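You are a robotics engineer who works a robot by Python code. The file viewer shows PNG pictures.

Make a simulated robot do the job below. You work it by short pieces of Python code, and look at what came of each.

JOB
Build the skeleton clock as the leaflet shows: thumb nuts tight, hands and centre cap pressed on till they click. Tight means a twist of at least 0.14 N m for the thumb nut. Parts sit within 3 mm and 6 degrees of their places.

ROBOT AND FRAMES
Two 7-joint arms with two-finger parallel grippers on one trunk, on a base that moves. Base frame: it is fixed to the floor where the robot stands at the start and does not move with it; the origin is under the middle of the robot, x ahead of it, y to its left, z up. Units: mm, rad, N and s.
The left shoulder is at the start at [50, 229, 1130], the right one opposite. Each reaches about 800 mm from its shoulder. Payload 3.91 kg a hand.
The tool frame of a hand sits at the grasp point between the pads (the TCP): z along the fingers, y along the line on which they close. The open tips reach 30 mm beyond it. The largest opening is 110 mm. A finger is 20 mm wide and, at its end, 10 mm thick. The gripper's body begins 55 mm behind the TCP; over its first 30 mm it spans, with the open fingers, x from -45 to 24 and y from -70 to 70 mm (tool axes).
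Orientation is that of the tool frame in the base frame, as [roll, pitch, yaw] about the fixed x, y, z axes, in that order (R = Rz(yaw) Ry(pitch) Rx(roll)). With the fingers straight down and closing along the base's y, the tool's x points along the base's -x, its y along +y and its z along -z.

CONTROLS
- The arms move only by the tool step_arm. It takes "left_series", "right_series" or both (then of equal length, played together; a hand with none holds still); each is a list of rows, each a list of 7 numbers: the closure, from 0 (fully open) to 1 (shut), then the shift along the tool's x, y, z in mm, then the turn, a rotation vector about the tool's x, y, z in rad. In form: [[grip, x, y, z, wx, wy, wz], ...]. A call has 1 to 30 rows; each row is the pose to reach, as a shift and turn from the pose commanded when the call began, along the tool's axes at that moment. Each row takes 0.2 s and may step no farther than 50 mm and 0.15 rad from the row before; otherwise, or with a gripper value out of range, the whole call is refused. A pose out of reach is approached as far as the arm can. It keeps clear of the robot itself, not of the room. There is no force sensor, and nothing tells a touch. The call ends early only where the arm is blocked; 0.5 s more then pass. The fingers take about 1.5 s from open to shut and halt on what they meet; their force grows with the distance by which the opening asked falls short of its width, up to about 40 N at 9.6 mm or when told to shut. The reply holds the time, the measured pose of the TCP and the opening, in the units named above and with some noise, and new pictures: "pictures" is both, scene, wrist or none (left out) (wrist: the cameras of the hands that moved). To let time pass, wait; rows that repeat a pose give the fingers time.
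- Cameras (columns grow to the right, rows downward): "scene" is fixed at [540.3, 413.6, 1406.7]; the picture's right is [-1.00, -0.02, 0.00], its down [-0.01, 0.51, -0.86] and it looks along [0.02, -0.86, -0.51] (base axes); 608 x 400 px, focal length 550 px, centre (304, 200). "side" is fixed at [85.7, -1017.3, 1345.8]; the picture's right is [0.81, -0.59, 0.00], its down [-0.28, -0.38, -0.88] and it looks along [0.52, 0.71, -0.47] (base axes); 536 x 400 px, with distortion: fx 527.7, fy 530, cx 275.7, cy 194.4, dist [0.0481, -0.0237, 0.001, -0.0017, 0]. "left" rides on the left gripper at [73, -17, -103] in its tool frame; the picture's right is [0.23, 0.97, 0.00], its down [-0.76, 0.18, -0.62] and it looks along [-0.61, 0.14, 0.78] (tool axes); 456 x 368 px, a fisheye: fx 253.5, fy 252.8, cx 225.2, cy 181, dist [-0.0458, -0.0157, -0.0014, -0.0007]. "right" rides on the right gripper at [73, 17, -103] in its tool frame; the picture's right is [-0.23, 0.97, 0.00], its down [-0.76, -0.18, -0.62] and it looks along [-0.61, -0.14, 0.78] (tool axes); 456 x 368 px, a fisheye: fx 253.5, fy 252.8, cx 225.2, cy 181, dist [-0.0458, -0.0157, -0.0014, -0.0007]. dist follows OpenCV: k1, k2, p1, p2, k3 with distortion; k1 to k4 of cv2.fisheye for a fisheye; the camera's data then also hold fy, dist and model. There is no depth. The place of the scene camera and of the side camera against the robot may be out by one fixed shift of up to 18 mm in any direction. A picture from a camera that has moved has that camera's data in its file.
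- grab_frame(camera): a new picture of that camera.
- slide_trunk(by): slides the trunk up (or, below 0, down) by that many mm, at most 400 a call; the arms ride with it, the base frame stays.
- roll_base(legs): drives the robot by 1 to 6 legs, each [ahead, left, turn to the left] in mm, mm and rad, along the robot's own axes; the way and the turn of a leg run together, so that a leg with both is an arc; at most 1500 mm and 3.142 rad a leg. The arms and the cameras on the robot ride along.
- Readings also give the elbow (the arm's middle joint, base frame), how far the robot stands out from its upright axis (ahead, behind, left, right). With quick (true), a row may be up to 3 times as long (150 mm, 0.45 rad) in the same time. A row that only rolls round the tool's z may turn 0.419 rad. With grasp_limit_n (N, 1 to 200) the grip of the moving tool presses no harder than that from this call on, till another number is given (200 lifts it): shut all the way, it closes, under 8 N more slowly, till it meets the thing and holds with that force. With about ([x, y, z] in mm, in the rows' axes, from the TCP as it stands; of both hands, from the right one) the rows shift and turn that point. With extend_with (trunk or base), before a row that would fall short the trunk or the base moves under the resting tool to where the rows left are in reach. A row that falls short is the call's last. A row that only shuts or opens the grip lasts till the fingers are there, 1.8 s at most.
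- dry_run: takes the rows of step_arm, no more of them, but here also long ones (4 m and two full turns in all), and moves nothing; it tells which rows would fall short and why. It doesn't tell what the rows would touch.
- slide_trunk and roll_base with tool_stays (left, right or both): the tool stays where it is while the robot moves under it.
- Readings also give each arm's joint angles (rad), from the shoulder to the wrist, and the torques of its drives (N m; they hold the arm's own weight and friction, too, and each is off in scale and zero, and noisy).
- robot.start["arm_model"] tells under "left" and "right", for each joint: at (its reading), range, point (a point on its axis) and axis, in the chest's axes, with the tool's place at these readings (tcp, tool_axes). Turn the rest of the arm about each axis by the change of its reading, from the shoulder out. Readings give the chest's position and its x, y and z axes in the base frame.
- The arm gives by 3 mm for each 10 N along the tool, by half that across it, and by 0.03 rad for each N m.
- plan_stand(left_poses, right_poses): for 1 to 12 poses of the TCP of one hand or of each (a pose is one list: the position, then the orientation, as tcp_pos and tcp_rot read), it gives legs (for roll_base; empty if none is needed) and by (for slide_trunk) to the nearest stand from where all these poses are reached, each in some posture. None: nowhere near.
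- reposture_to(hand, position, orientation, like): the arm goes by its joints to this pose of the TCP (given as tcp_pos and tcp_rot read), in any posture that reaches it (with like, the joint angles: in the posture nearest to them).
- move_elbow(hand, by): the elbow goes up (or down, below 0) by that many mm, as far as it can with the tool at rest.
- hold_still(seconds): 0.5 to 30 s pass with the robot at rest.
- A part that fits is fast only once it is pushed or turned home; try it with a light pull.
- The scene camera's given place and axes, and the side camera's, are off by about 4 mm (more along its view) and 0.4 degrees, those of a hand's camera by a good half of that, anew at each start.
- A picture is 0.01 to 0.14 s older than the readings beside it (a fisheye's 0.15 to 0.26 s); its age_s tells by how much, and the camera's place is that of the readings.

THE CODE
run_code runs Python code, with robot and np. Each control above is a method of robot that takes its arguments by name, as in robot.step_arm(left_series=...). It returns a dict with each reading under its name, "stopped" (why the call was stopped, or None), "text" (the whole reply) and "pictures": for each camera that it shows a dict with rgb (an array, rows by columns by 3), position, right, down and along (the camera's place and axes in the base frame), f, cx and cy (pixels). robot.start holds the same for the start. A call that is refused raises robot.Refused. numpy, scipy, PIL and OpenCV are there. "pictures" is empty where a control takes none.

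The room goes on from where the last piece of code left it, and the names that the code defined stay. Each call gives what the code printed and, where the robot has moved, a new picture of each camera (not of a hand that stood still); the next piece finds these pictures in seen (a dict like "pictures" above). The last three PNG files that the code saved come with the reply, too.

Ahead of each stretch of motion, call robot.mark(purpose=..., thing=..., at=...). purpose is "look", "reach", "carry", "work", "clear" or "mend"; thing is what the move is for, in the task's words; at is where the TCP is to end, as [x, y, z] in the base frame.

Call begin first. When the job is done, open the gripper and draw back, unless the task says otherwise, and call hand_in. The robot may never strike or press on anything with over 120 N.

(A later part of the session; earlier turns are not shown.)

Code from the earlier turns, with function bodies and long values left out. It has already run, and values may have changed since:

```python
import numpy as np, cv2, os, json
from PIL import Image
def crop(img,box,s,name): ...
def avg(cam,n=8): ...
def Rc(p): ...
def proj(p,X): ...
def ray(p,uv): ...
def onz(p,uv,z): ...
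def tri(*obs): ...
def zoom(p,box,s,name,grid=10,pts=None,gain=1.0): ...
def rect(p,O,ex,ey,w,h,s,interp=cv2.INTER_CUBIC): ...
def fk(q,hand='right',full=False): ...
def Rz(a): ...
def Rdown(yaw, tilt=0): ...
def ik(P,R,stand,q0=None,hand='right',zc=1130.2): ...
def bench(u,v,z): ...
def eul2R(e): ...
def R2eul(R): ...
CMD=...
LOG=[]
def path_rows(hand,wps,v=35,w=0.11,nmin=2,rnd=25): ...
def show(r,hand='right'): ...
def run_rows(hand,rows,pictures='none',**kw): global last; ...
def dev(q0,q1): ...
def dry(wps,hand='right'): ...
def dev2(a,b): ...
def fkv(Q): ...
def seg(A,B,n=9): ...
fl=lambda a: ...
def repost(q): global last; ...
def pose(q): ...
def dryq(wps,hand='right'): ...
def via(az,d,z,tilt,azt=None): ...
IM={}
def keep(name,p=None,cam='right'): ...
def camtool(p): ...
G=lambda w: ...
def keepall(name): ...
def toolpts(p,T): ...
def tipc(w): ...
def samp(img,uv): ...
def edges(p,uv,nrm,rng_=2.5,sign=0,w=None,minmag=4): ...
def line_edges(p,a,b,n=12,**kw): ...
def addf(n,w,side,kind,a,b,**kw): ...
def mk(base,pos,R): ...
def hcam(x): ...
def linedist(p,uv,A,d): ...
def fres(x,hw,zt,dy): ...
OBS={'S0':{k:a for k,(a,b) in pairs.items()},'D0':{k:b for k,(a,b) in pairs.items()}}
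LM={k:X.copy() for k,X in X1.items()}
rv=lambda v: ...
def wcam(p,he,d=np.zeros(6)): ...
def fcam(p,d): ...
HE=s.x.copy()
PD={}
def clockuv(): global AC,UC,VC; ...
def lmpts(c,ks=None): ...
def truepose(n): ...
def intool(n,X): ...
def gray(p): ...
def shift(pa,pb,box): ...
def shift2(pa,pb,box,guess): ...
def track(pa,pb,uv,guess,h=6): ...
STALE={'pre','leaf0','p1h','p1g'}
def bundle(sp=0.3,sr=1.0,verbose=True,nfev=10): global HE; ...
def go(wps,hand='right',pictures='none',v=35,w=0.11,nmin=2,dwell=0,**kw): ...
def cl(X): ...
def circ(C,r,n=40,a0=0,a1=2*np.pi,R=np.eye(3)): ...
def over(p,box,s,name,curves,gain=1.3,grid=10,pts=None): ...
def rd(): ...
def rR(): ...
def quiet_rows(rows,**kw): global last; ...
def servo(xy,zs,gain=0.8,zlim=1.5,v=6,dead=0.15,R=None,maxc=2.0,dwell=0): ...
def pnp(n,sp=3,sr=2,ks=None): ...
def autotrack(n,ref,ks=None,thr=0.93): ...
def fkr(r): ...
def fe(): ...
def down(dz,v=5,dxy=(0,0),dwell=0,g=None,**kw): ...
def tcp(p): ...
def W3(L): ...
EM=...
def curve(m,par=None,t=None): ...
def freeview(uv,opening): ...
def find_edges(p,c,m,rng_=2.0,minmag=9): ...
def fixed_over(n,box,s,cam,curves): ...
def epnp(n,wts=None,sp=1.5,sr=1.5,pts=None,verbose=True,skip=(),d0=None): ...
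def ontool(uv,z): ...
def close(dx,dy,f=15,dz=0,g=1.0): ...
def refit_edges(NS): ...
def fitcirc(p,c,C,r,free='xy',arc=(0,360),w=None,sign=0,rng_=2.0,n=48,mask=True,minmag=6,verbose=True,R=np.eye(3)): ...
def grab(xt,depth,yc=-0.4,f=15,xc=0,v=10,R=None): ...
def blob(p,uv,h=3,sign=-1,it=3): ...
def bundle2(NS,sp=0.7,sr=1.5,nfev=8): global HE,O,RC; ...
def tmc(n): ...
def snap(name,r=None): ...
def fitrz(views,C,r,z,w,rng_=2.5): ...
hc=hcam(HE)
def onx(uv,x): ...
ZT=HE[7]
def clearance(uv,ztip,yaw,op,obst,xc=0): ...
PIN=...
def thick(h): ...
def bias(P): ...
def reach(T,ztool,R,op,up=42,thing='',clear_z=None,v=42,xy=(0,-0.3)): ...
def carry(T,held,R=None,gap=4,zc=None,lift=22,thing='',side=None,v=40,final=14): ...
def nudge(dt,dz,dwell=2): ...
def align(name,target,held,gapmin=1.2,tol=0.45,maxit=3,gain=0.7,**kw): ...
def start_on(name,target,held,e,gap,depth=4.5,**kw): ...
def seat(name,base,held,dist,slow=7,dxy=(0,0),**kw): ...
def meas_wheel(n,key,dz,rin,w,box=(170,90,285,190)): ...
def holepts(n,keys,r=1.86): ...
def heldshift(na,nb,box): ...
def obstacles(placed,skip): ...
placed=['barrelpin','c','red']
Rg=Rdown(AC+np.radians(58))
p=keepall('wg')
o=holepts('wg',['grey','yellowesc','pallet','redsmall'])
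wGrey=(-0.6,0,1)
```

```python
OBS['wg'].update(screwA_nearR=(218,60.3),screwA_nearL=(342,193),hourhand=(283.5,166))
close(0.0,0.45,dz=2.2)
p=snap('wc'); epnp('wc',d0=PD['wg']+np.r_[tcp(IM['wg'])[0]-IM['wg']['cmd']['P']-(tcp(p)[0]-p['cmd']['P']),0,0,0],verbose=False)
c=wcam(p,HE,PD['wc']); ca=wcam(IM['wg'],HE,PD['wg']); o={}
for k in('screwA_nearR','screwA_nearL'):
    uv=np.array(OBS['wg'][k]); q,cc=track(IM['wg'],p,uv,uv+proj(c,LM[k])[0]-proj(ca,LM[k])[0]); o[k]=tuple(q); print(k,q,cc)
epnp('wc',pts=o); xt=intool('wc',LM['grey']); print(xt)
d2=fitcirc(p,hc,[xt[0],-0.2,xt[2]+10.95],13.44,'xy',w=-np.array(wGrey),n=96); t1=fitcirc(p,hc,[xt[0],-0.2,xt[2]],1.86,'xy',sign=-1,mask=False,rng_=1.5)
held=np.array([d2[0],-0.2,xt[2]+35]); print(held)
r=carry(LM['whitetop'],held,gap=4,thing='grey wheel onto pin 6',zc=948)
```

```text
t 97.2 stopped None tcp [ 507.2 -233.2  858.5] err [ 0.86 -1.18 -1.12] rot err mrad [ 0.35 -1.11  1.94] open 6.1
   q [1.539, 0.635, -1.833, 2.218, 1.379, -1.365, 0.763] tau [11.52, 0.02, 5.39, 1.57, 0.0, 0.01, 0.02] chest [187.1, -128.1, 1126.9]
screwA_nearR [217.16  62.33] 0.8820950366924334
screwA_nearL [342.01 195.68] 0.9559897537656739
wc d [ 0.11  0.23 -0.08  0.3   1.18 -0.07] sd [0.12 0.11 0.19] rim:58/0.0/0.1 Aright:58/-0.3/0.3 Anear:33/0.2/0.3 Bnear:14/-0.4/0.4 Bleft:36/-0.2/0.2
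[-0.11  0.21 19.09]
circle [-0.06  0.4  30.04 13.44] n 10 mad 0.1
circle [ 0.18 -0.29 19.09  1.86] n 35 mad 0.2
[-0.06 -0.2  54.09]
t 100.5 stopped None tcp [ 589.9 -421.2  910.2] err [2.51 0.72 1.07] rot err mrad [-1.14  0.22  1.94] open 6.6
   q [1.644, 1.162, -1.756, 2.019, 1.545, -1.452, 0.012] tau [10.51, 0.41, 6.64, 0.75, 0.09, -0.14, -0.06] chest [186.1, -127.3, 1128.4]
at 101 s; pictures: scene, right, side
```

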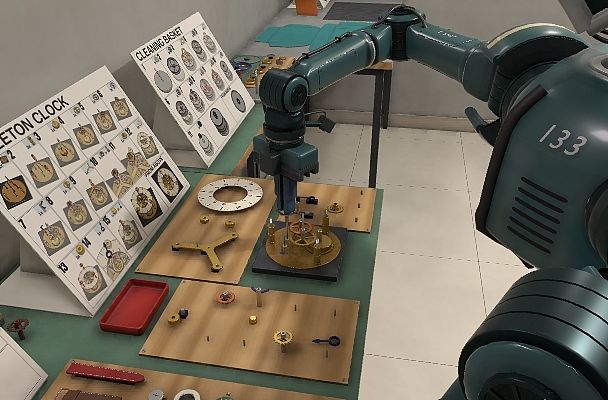

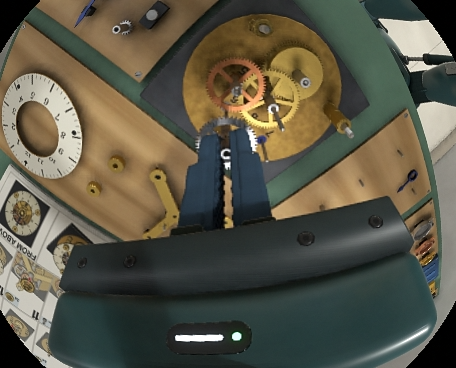

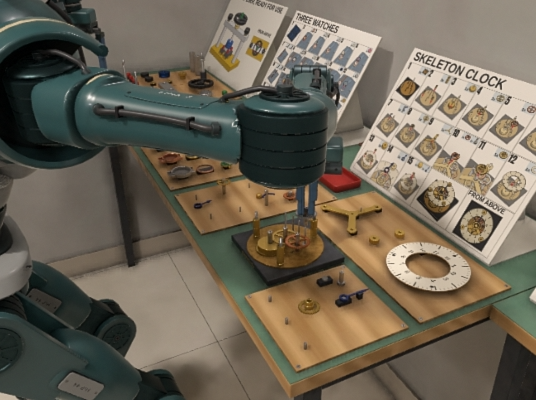

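```python
p=keepall('ws'); epnp('ws'); c=wcam(p,HE,PD['ws']); print('pin',intool('ws',LM['whitetop']),'held',held,tmc('ws'))
d2=fitcirc(p,hc,[xt[0],-0.2,xt[2]+10.95],13.44,'xy',w=-np.array(wGrey),n=96); print(heldshift('wc','ws',(205,108,245,128)))
over(p,(170,45,330,185),7,'a.png',[proj(hc,circ(d2[:3],d2[3],48)),proj(c,curve(EM['rim'])[1])],gain=1.3,pts=lmpts(c));
```

```text
ws d [-0.93 -2.13 -0.08 -0.03 -0.02 -0.81] sd [0.16 0.11 0.11] rim:96/-0.0/0.1 Cfar:28/0.1/0.1 Cleft:19/-0.4/0.4 Aright:38/0.2/0.4 Aleft:9/0.1/0.1 Anear:33/0.1/0.1 Bnear:45/-0.2/0.2
pin [-0.42  0.65 58.97] held [-0.06 -0.2  54.09] [ 1.58 -1.41  0.99]
circle [-0.1   0.04 30.04 13.44] n 13 mad 0.11
Traceback (most recent call last):
  File "code91", line 3, in <module>
    d2=fitcirc(p,hc,[xt[0],-0.2,xt[2]+10.95],13.44,'xy',w=-np.array(wGrey),n=96); print(heldshift('wc','ws',(205,108,245,128)))
                                                                                        ~~~~~~~~~^^^^^^^^^^^^^^^^^^^^^^^^^^^^^
  File "code85", line 4, in heldshift
    return shift(IM[na],IM[nb],box)
  File "code37", line 8, in shift
    cc,W_=cv2.findTransformECC(gray(pa)[y0:y1,x0:x1],gray(pb),W_,cv2.MOTION_TRANSLATION,(3,50,1e-5),None,1); return W_[:,2]-[x0,y0],cc
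          ~~~~~~~~~~~~~~~~~~~~^^^^^^^^^^^^^^^^^^^^^^^^^^^^^^^^^^^^^^^^^^^^^^^^^^^^^^^^^^^^^^^^^^^^^^^^^^^^^
cv2.error: OpenCV(4.12.0) /io/opencv/modules/video/src/ecc.cpp:589: error: (-7:Iterations do not converge) The algorithm stopped before its convergence. The correlation is going to be minimized. Images may be uncorrelated or non-overlapped in function 'findTransformECC'
at 101 s; pictures: none, as the robot has not moved
```

```python
held=np.array([-0.05,-0.15,54.09])
cur,e,gap=align('ws',LM['whitetop'],held,tol=0.65,maxit=2)
if np.linalg.norm(e)<0.75:
    d=start_on('wi',LM['whitetop'],held,e,gap); STALE.add('wi')
    d2=fitcirc(IM['wi'],hc,[xt[0],-0.2,xt[2]+10.95],13.44,'xy',w=-np.array(wGrey),n=96)
    Image.fromarray(np.hstack([zoom(IM[n],(180,95,270,175),7,None,gain=1.3) for n in('ws','wi')])).save('a.png')
```

```text
ws error [-0.57  0.8 ] gap 4.88
ws_0 error [-0.64  0.86] gap 3.05
ws_1 error [-0.49 -0.63] gap -0.13
at 102 s; pictures: scene, right, side
```

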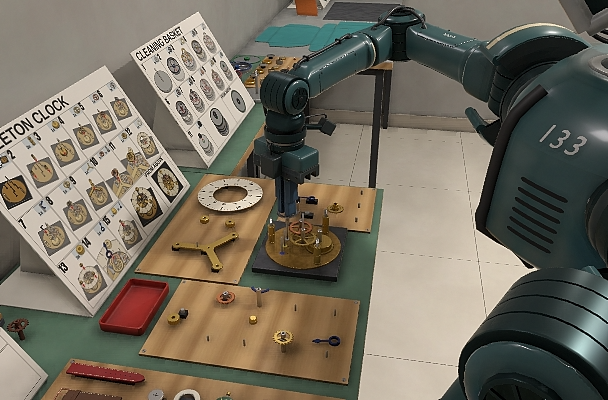

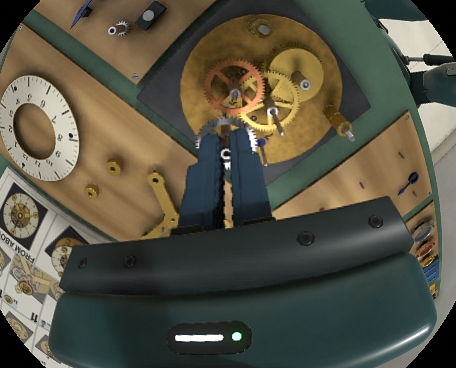

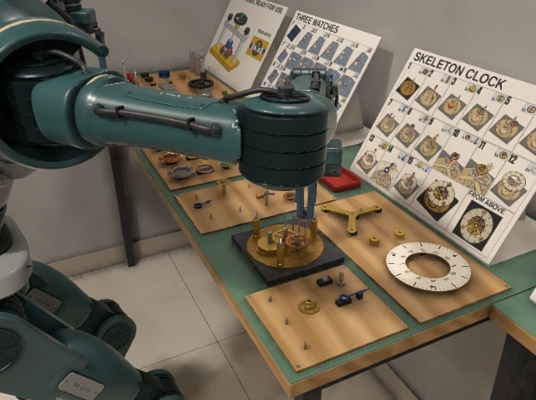

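```python
d=start_on('wi',LM['whitetop'],held,e,gap); STALE.add('wi')
d2=fitcirc(IM['wi'],hc,[xt[0],-0.2,xt[2]+10.95],13.44,'xy',w=-np.array(wGrey),n=96)
Image.fromarray(np.hstack([zoom(IM[n],(180,95,270,175),7,None,gain=1.3) for n in('ws','wi')])).save('a.png')
```

```text
down 4.4 fk [ 587.74 -419.67  901.53] lag [0.55 0.33 1.27] fk-cmd [0.25 0.87 0.92] op 6.6 tau [9.91, -1.07, 6.11, 1.36, 0.42, 0.26, 0.03] 
wi pin-held [ 0.18 -0.21 -3.39]
circle [-0.1   0.29 30.04 13.44] n 13 mad 0.1
at 103 s; pictures: scene, right, side, a.png
```

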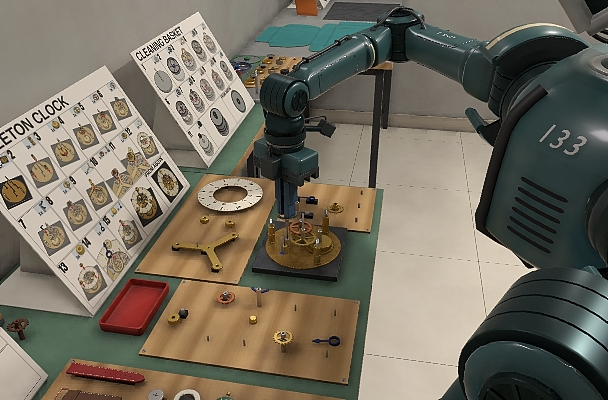

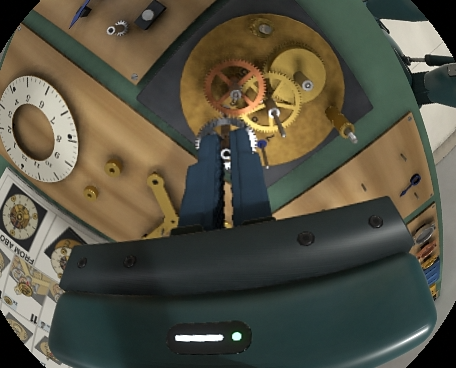

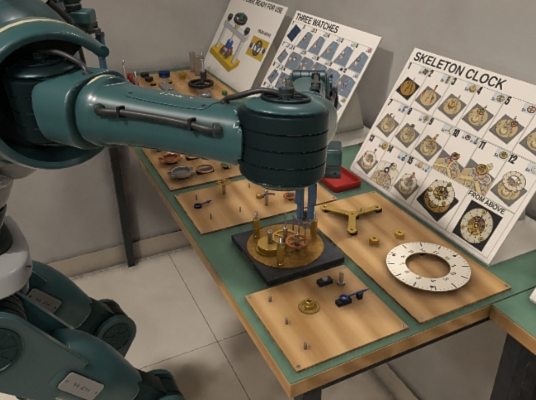

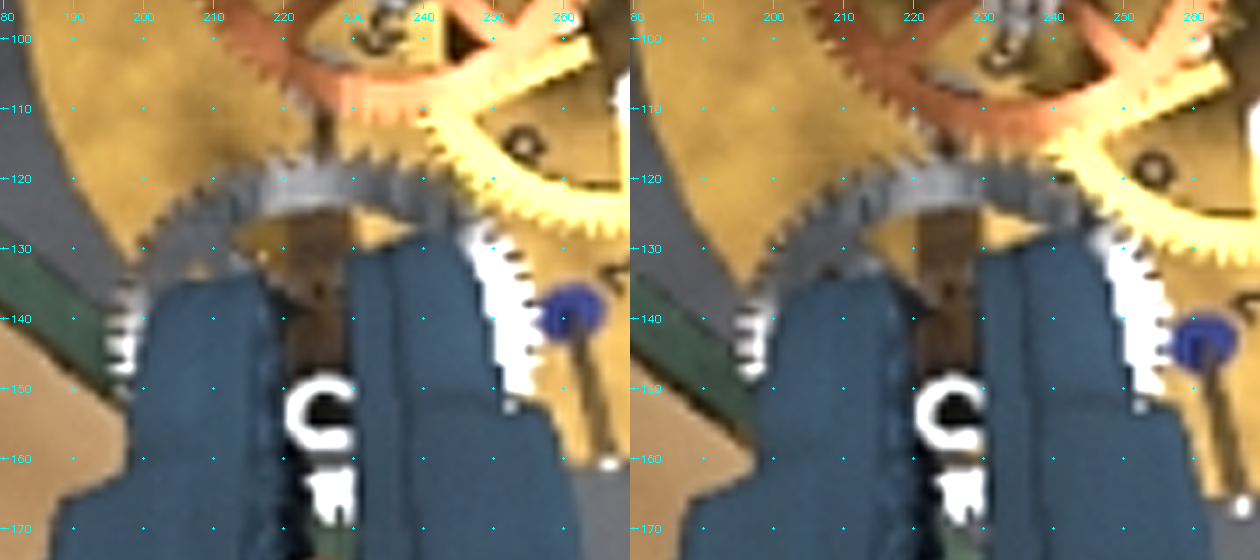

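```python
d=seat('wd',LM['white'],held,31.0,dxy=(-0.2,0.1)); STALE.add('wd')
d2=fitcirc(IM['wd'],hc,[xt[0],-0.2,xt[2]+10.95],13.44,'xy',w=-np.array(wGrey),n=96)
if d[2]<1.5:
    robot.mark(purpose='clear',thing='grey wheel',at=fl(CMD['right']['P']+[0,0,50]))
    r=run_rows('right',[[G(14),0,0,0,0,0,0]])
    p=snap('wr'); epnp('wr'); c=wcam(p,HE,PD['wr']); B=LM['white']
    x=fitcirc(p,c,B+[0,0,24],13.44,'z',w=-np.array(wGrey),n=96,minmag=4); print('grey rim height',x[2]-B[2],'(on the board: %.2f)'%(LM['grey'][2]-10.95-LM['screwB'][2]))
    Image.fromarray(np.hstack([zoom(IM[n],(180,90,280,180),6,None,gain=1.3) for n in('wd','wr')])).save('a.png')
```

```text
lag [-0.12 -0.14 -0.08] tau [8.4, -0.26, 5.01, 1.22, 0.23, 0.46, 0.02] op 6.6
wd base-held [0.2  0.22 0.07]
circle [-0.08 -0.25 30.04 13.44] n 13 mad 0.19
t 105.9 stopped None tcp [ 589.3 -419.9  871.2] err [2.02 0.54 1.59] rot err mrad [-5.12 -4.27  3.94] open 13.8
   q [1.559, 1.143, -1.785, 2.002, 1.466, -1.368, 0.023] tau [8.47, -0.23, 4.66, 0.87, 0.08, 0.24, -0.02] chest [185.7, -127.2, 1128.4]
wr d [-0.75 -1.35 -0.43  1.29  0.27  0.1 ] sd [0.1  0.07 0.09] rim:92/-0.0/0.1 Cfar:23/0.1/0.1 Cleft:14/-0.6/0.6 Aright:17/-0.7/0.8 Aleft:6/-0.1/0.1 Anear:33/-0.0/0.1 Bnear:41/0.6/0.6
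circle [ 588.75 -422.65  841.02   13.44] n 21 mad 0.11
grey rim height 24.39268778215262 (on the board: 23.88)
at 106 s; pictures: scene, right, side, a.png
```

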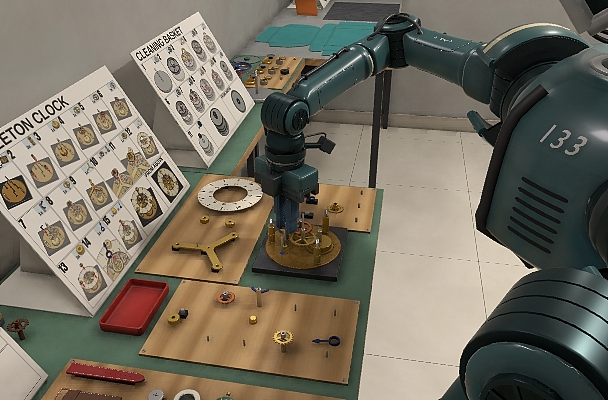

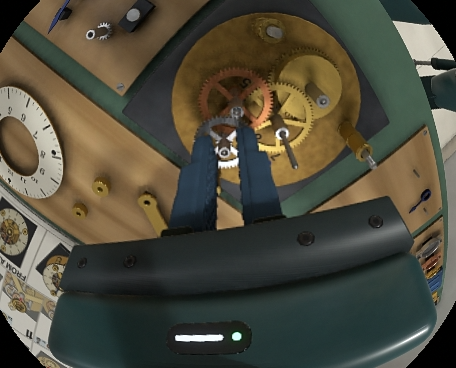

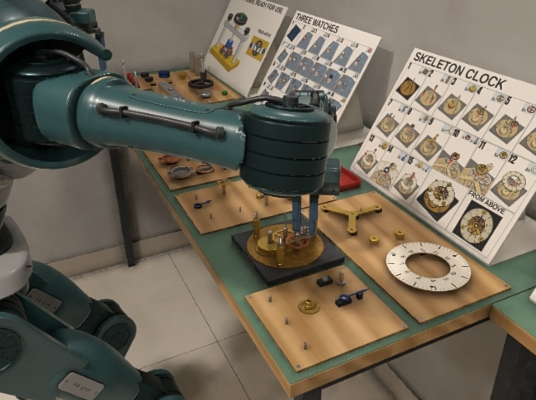

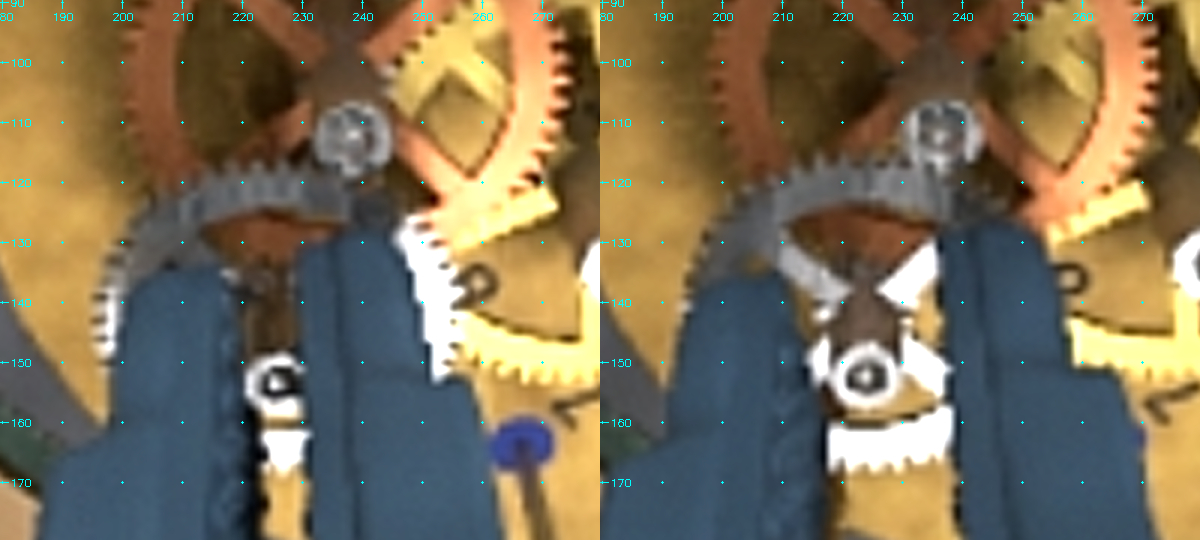

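```python
Rp=Rdown(AC+np.radians(80))
r=reach(LM['pallet'],ZT-2.5,Rp,22,up=40,thing='pallet (anchor)',clear_z=925)
```

```text
t 108.6 stopped None tcp [ 625.3 -252.5  863.7] err [ 0.65 -0.45 -1.18] rot err mrad [-0.26 -3.72  2.96] open 21.9
   q [1.545, 0.616, -1.765, 1.819, 1.494, -1.372, -0.017] tau [13.86, 0.13, 6.35, 0.78, -0.04, -0.03, 0.04] chest [188.1, -128.7, 1126.4]
at 109 s; pictures: scene, right, side
```

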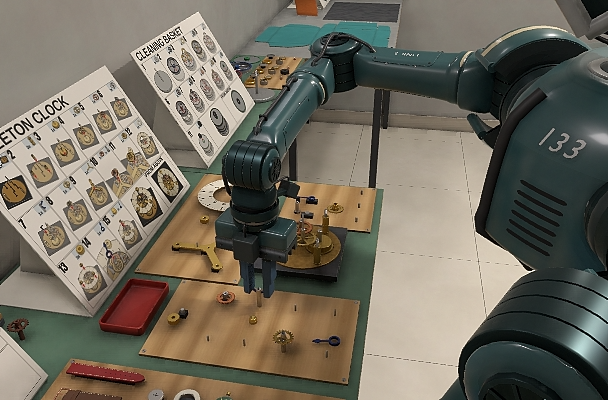

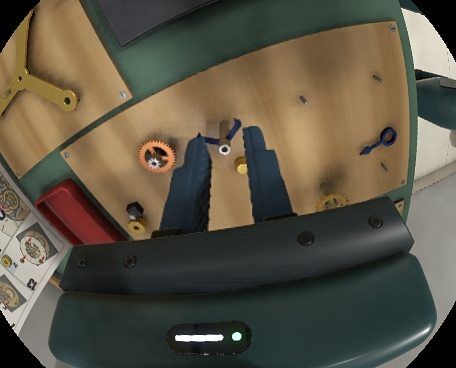

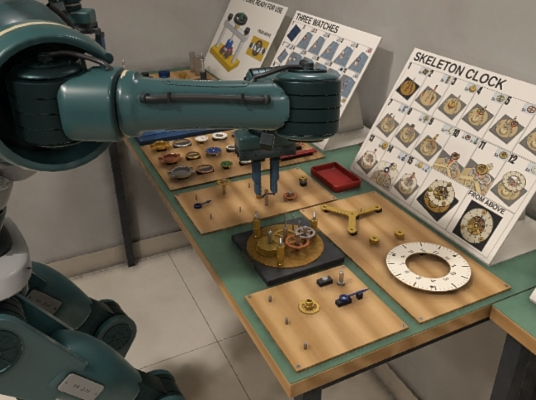

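```python
p=keepall('ag'); epnp('ag'); o=holepts('ag',['yellowesc','pallet','redsmall']); epnp('ag',pts=o); OBS['ag']=o
xt=intool('ag',LM['pallet']); print(xt,tmc('ag')); t1=fitcirc(p,hc,xt,1.86,'xy',sign=-1,mask=False,rng_=2)
over(p,(190,105,262,175),11,'a.png',[proj(hc,circ(t1[:3],t1[3],24)),proj(hc,circ(t1[:3]+[0,0,35],3.2,24))],gain=1.5)
zoom(p,(0,0,456,240),3,'b.png',pts=lmpts(wcam(p,HE,PD['ag'])),gain=1.3,grid=20);
```

```text
ag d [-0.47 -0.73  0.86  0.02  0.59  0.52] sd [0.26 0.18 0.29] Aright:58/-0.2/0.2 Aleft:4/-0.1/0.2 Anear:33/-0.0/0.1 Afar:22/0.8/0.8 Bnear:17/0.1/0.1 Bleft:36/-0.1/0.1
{'pallet': [-1.0, 0.4], 'redsmall': [-0.8, 0.7]}
ag d [-0.98 -0.52  0.38  0.14  0.67  0.11] sd [0.17 0.14 0.22] Aright:58/-0.2/0.2 Aleft:4/-0.4/0.4 Anear:33/0.1/0.1 Afar:22/0.1/0.1 Bnear:17/1.2/1.2 Bleft:36/-0.1/0.1
[-0.53 -1.23 24.75] [-0.34 -0.97 -0.81]
circle [-0.44 -1.24 24.75  1.86] n 48 mad 0.1
at 109 s; pictures: a.png, b.png
```

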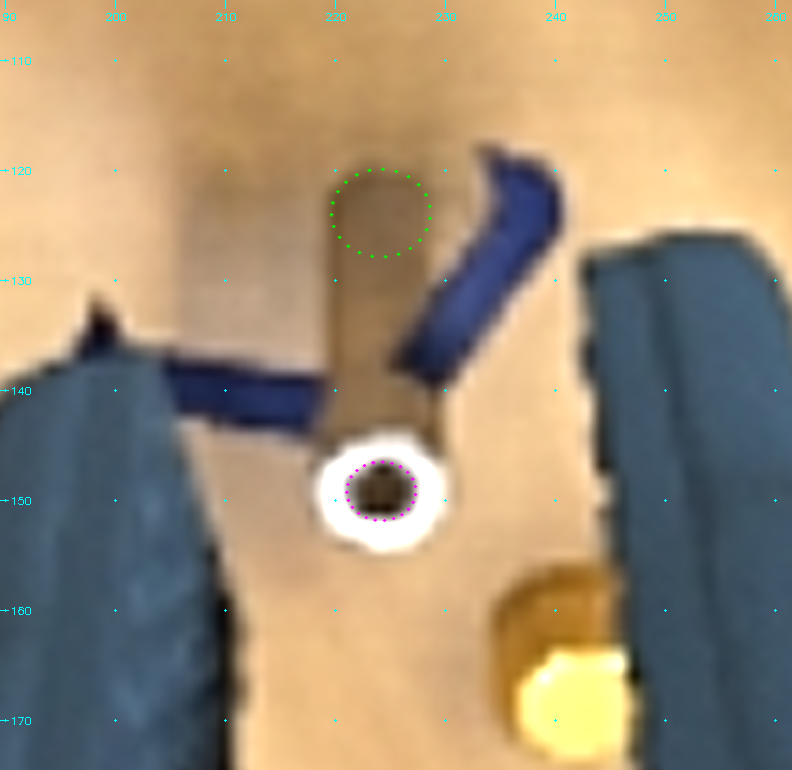

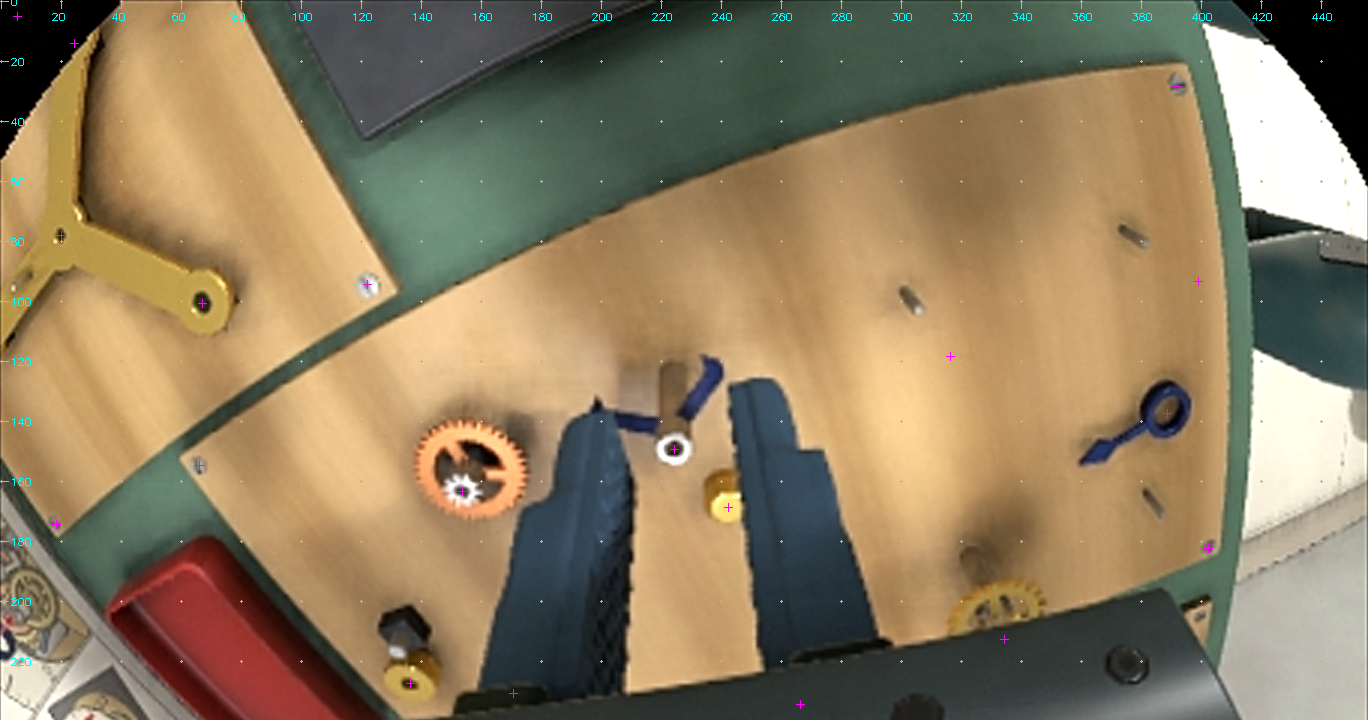

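```python
a=ontool((233.7,118),33.2)-t1[:3]; b=ontool((198.3,132),33.2)-t1[:3]; Pp,Rp_=truepose('ag')
aw,bw=Rp_@a,Rp_@b; angs=[np.degrees(np.arctan2(v[1],v[0])-AC) for v in(aw,bw)]; print(a,b,angs,np.mean(angs))
OBS['ag'].update(screwB=(122.3,94.5),screwA_farR=(66,154.7),screwA_nearR=(392,27.7),bridge3=(67,100.3),bridgec=(19.8,78),nut3=(136.3,227.3),cap=(242.3,169),hourhand=(388,136))
close(0.0,-0.8,dz=2.2)
p=snap('ac'); epnp('ac',verbose=False); o=holepts('ac',['redsmall']); c=wcam(p,HE,PD['ac']); ca=wcam(IM['ag'],HE,PD['ag'])
for k in('screwB','screwA_farR','screwA_nearR','bridge3'):
    uv=np.array(OBS['ag'][k])
    try:
        q,cc=track(IM['ag'],p,uv,uv+proj(c,LM[k])[0]-proj(ca,LM[k])[0])
        if cc>0.9: o[k]=tuple(q)
    except Exception: pass
epnp('ac',pts=o); xt=intool('ac',LM['pallet']); print(xt); t1=fitcirc(p,hc,[xt[0],-0.2,xt[2]],1.86,'xy',sign=-1,mask=False,rng_=1.5)
over(p,(190,105,262,175),10,'a.png',[proj(hc,circ(t1[:3],t1[3],24)),proj(hc,circ(t1[:3]+[0,0,35],3.2,24))],gain=1.5);
```

```text
[14.92  9.31  8.45] [ 10.76 -13.64   8.45] [np.float64(-131.72764542214912), np.float64(-48.01663066136947)] -89.8721380417593
t 110.3 stopped None tcp [ 625.9 -252.1  862.8] err [0.49 0.22 0.12] rot err mrad [-1.48 -1.17  2.97] open 5.9
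   q [1.541, 0.614, -1.765, 1.81, 1.494, -1.372, -0.023] tau [12.77, 0.05, 5.94, 0.54, 0.01, 0.0, 0.01] chest [187.9, -128.6, 1126.4]
{'redsmall': [-0.9, 0.2]}
ac d [-0.01 -0.79 -0.57 -0.05  0.29 -0.67] sd [0.22 0.14 0.16] Aright:58/-0.6/0.6 Aleft:4/-0.2/0.2 Anear:33/-0.0/0.1 Afar:22/0.1/0.1 Bnear:17/1.2/1.2 Bleft:36/0.0/0.1
[ 0.07  0.17 22.9 ]
circle [ 0.56  0.79 22.9   1.86] n 39 mad 0.29
at 110 s; pictures: scene, right, side, a.png
```

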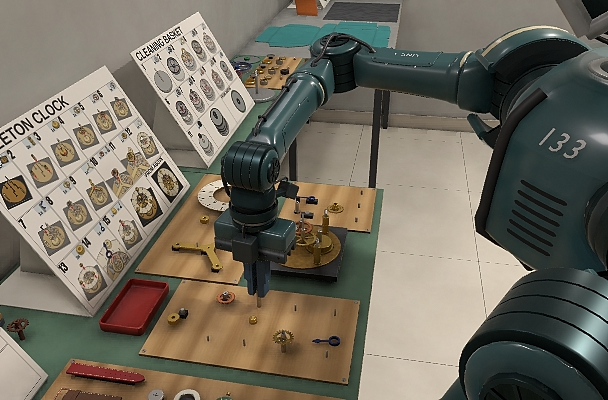

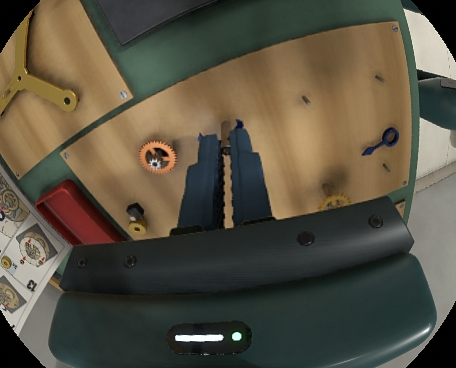

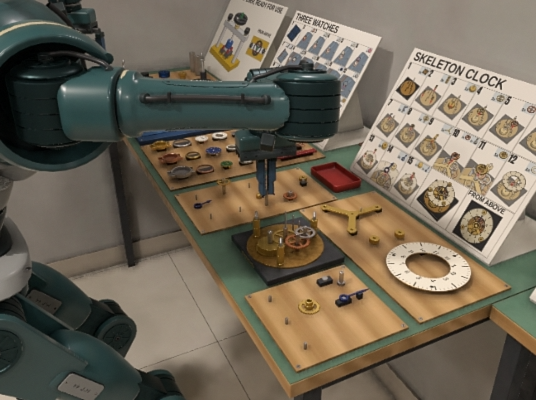

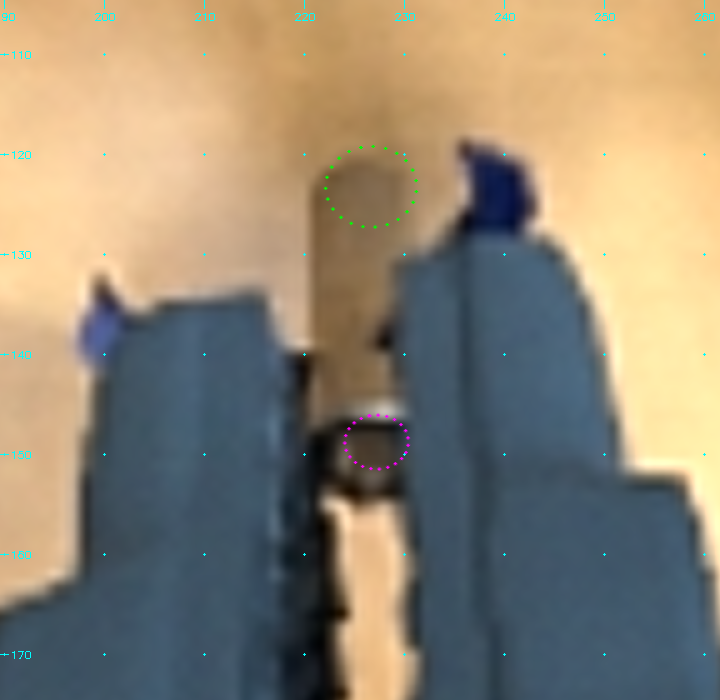

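```python
held=np.array([0.05,-0.2,57.9])
r=carry(LM['bluetop'],held,gap=4,thing='pallet (anchor) onto pin 7',zc=932)
```

```text
t 112.8 stopped None tcp [ 596.5 -378.   913.3] err [ 1.54 -0.57  0.73] rot err mrad [-1.48 -1.17  2.97] open 6.0
   q [1.658, 1.033, -1.759, 2.011, 1.562, -1.449, -0.255] tau [11.2, -0.31, 6.25, 0.48, -0.05, -0.02, 0.03] chest [187.1, -128.1, 1126.1]
at 113 s; pictures: scene, right, side
```

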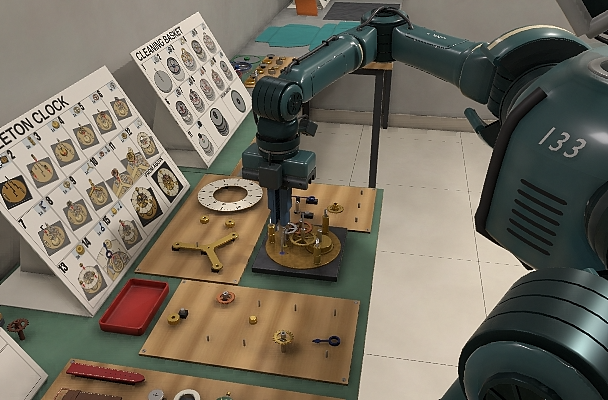

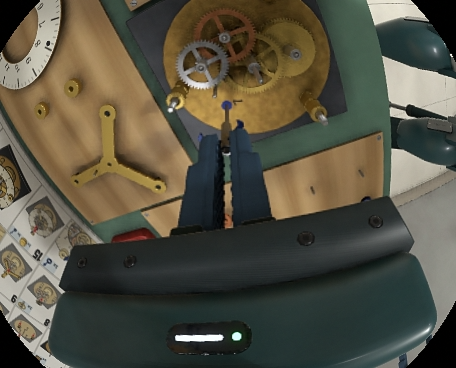

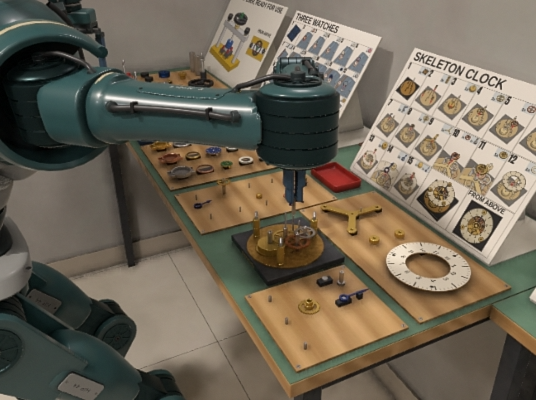

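```python
p=keepall('as'); epnp('as'); c=wcam(p,HE,PD['as']); print('pin',intool('as',LM['bluetop']),'held',held,tmc('as'))
over(p,(185,85,265,165),11,'a.png',[proj(hc,circ(held,3.2,24)),proj(hc,circ(held-[0,0,35],3.2,24))],gain=1.4,pts=lmpts(c))
zoom(p,(140,0,340,150),6,'b.png',pts=lmpts(c),gain=1.2);
```

```text
as d [ 0.83 -1.06 -1.63  0.17  0.97 -0.13] sd [0.16 0.18 0.11] rim:76/-0.0/0.1 Aright:35/0.3/0.5 Anear:18/0.0/0.1 Afar:6/0.5/0.5 Bnear:34/-0.4/0.4 Bleft:28/0.1/0.2
pin [ 0.04  1.05 60.52] held [ 0.05 -0.2  57.9 ] [ 2.37 -1.62 -0.9 ]
at 113 s; pictures: a.png, b.png
```

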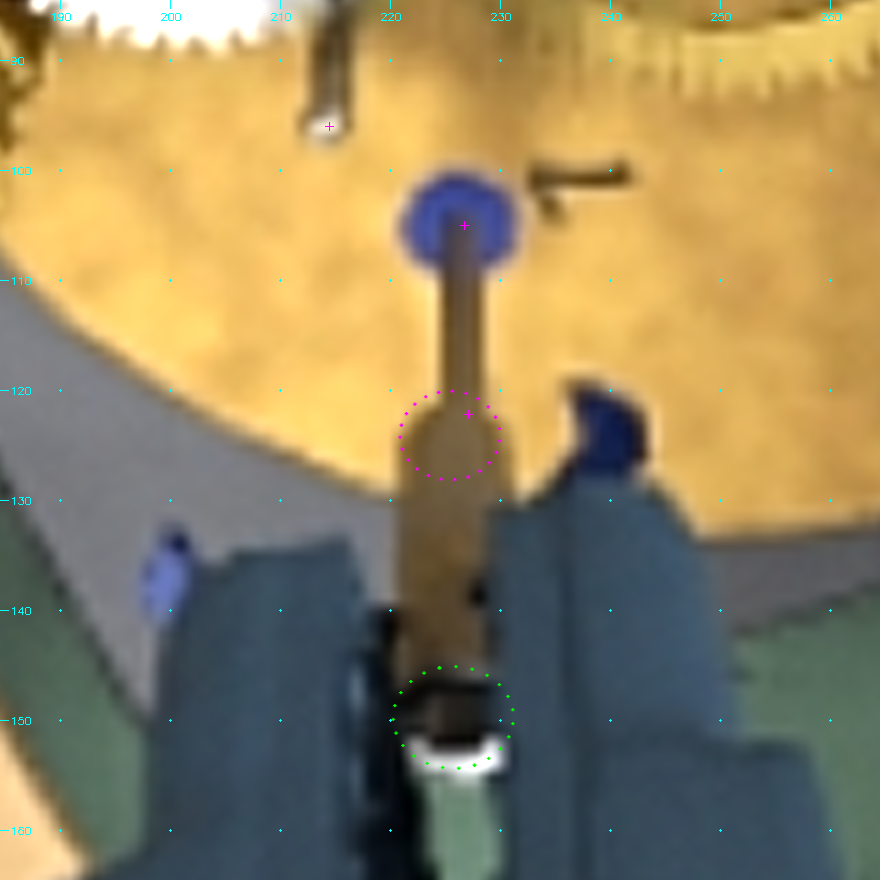

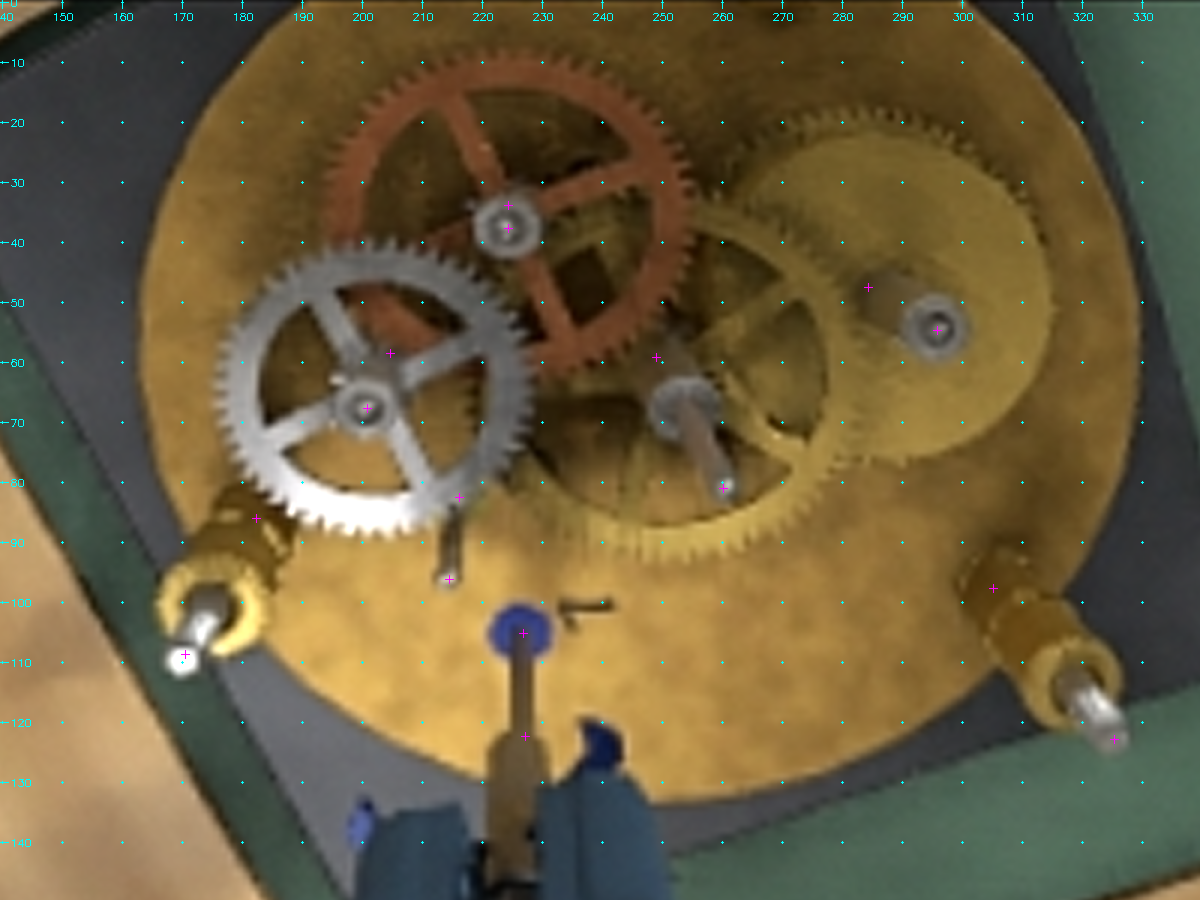

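```python
held=np.array([-0.35,0.05,57.9]); x=intool('as',LM['bluetop']); gap=x[2]-held[2]; e=np.array([0.25,0.7])
d=start_on('ai',LM['bluetop'],held,e*1.7,gap); STALE.add('ai')
Image.fromarray(np.hstack([zoom(IM[n],(185,95,265,165),8,None,gain=1.3) for n in('as','ai')])).save('a.png')
```

```text
down 7.1 fk [ 595.21 -377.    904.32] lag [-0.95  0.61  0.23] fk-cmd [ 0.88  0.43 -1.14] op 6.0 tau [10.6, -0.67, 5.95, 0.29, 0.09, 0.04, -0.03] 
ai pin-held [ 0.27 -0.33 -3.43]
at 114 s; pictures: scene, right, side, a.png
```

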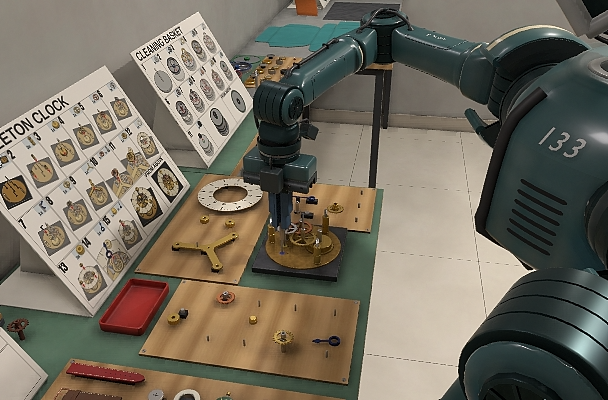

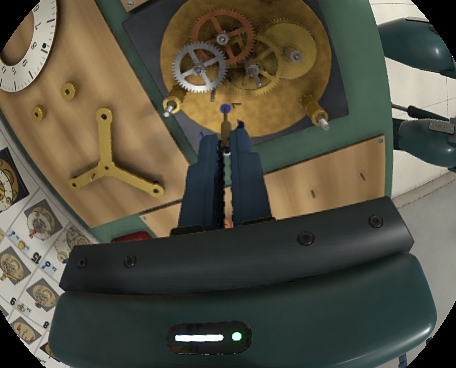

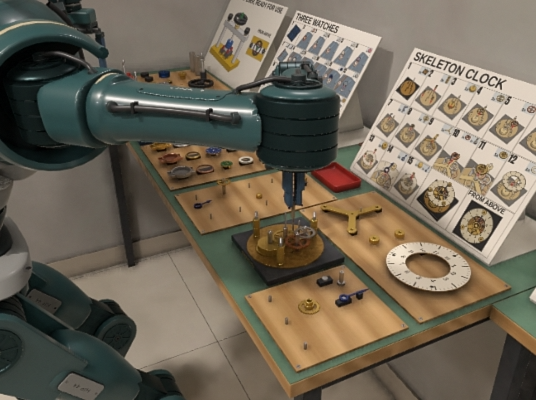

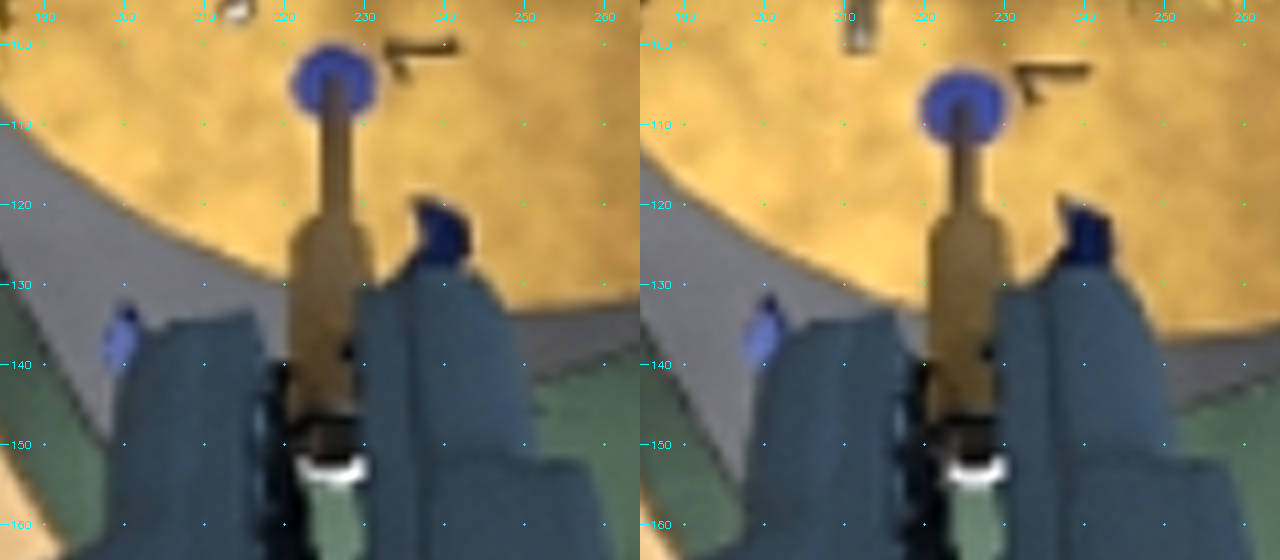

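```python
d=seat('ad',LM['blue'],held,31.0,dxy=(-0.1,0.0)); STALE.add('ad')
if d[2]<1.5:
    robot.mark(purpose='clear',thing='pallet (anchor)',at=fl(CMD['right']['P']+[0,0,50]))
    r=run_rows('right',[[G(22),0,0,0,0,0,0]])
    p=snap('ar'); epnp('ar')
    Image.fromarray(np.hstack([zoom(IM[n],(185,95,265,165),8,None,gain=1.5) for n in('ad','ar')])).save('a.png')
```

```text
lag [ 0.01 -0.33  1.04] tau [9.63, 0.04, 4.99, 1.66, 0.47, -0.21, 0.03] op 6.0
ad base-held [-0.07 -0.17  0.71]
t 116.4 stopped None tcp [ 595.2 -377.7  874. ] err [ 0.97 -0.27 -0.46] rot err mrad [-4.18  3.17  3.96] open 22.2
   q [1.58, 1.021, -1.789, 2.0, 1.487, -1.382, -0.243] tau [10.15, -0.57, 5.42, 0.63, 0.12, 0.06, 0.0] chest [186.8, -128.0, 1126.1]
ar d [-0.64 -0.17  0.64  0.52  0.19  0.42] sd [0.12 0.14 0.09] rim:64/-0.0/0.1 Cleft:3/-0.2/0.2 Aright:22/0.9/1.0 Anear:12/0.0/0.1 Bnear:29/-0.1/0.2 Bleft:5/-0.1/0.1
at 116 s; pictures: scene, right, side, a.png
```

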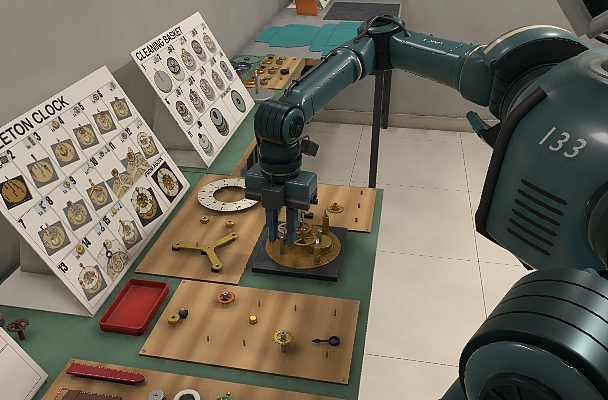

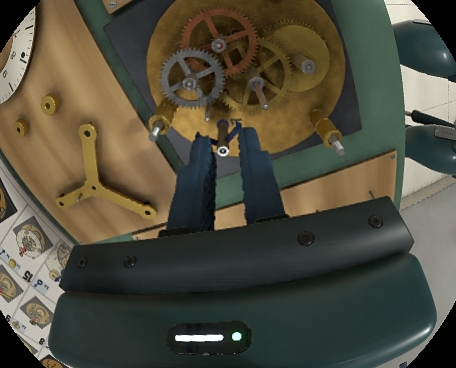

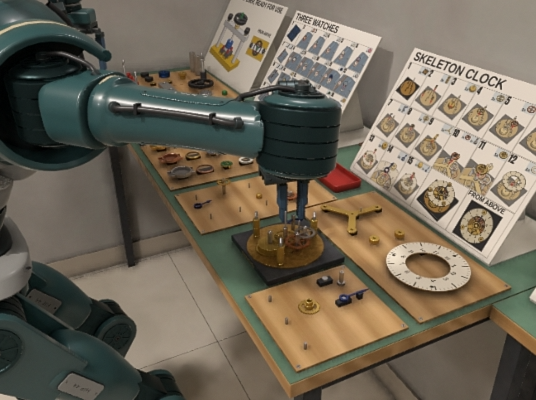

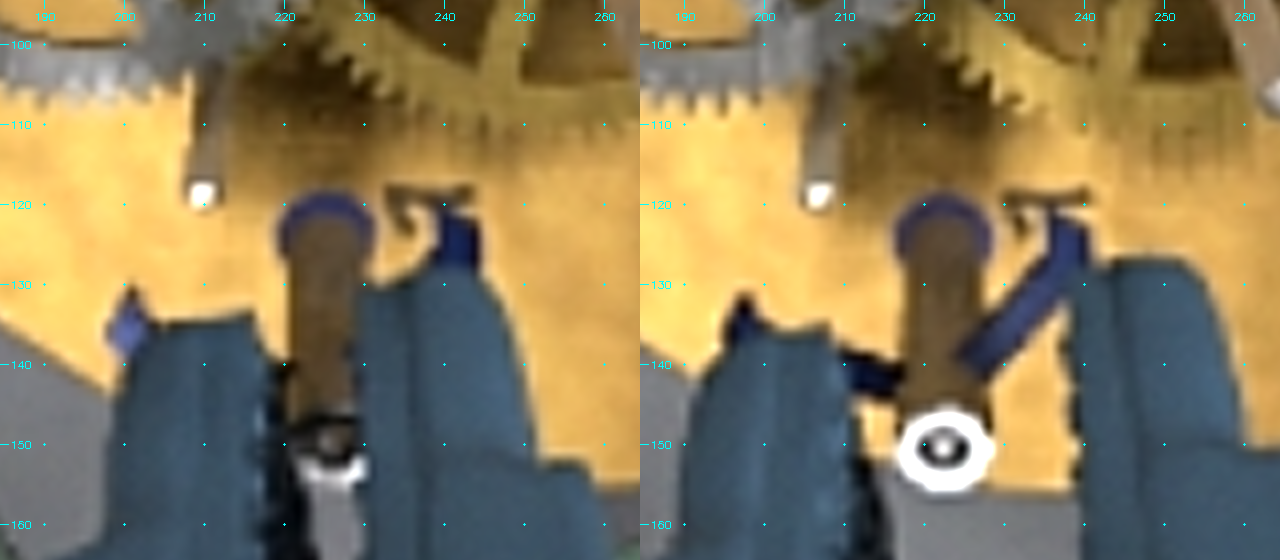

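```python
def topview(n,C,half,s=12,z=None,gain=1.0):
    p=IM[n]; c=wcam(p,HE,PD[n]); c['rgb']=np.asarray(p['rgb'],np.float32)*gain; C=np.array(C,float)
    return rect(c,C+UC*half+VC*half,-VC,-UC,2*half,2*half,s)   # 12 o'clock up
def marks(im,half,s,pts,col=(255,0,255)):
    im=im.copy()
    for u,v in pts: cv2.drawMarker(im,(int((half-v)*s),int((half-u)*s)),col,cv2.MARKER_CROSS,9,1)
    return im
tp=[(17.5*np.cos(np.radians(a)),17.5*np.sin(np.radians(a))) for a in(-131.7,-48)]+[(0,0)]
ims=[marks(topview('ag',LM['pallet']-[0,0,7.3],20,12,gain=1.3),20,12,tp),marks(topview('bc',LM['pallet']-[0,0,7.3],20,12,gain=1.3),20,12,tp),marks(topview('ar',LM['blue']+[0,0,28],20,12,gain=1.5),20,12,tp)]
Image.fromarray(np.hstack(ims)).save('a.png')
c=wcam(IM['ar'],HE,PD['ar']); B=LM['blue']
for uv in((197.5,131.2),(235.3,120.7)):
    X=cl(onz(c,uv,B[2]+26.8)[0])-cl(B); print(X,np.degrees(np.arctan2(X[1],X[0])),np.hypot(*X[:2]))
```

```text
[ 10.52 -13.72  26.8 ] -52.52380720707811 17.293445851268636
[-12.86 -11.23  26.8 ] -138.88852372216593 17.072549510729555
at 116 s; pictures: a.png
```

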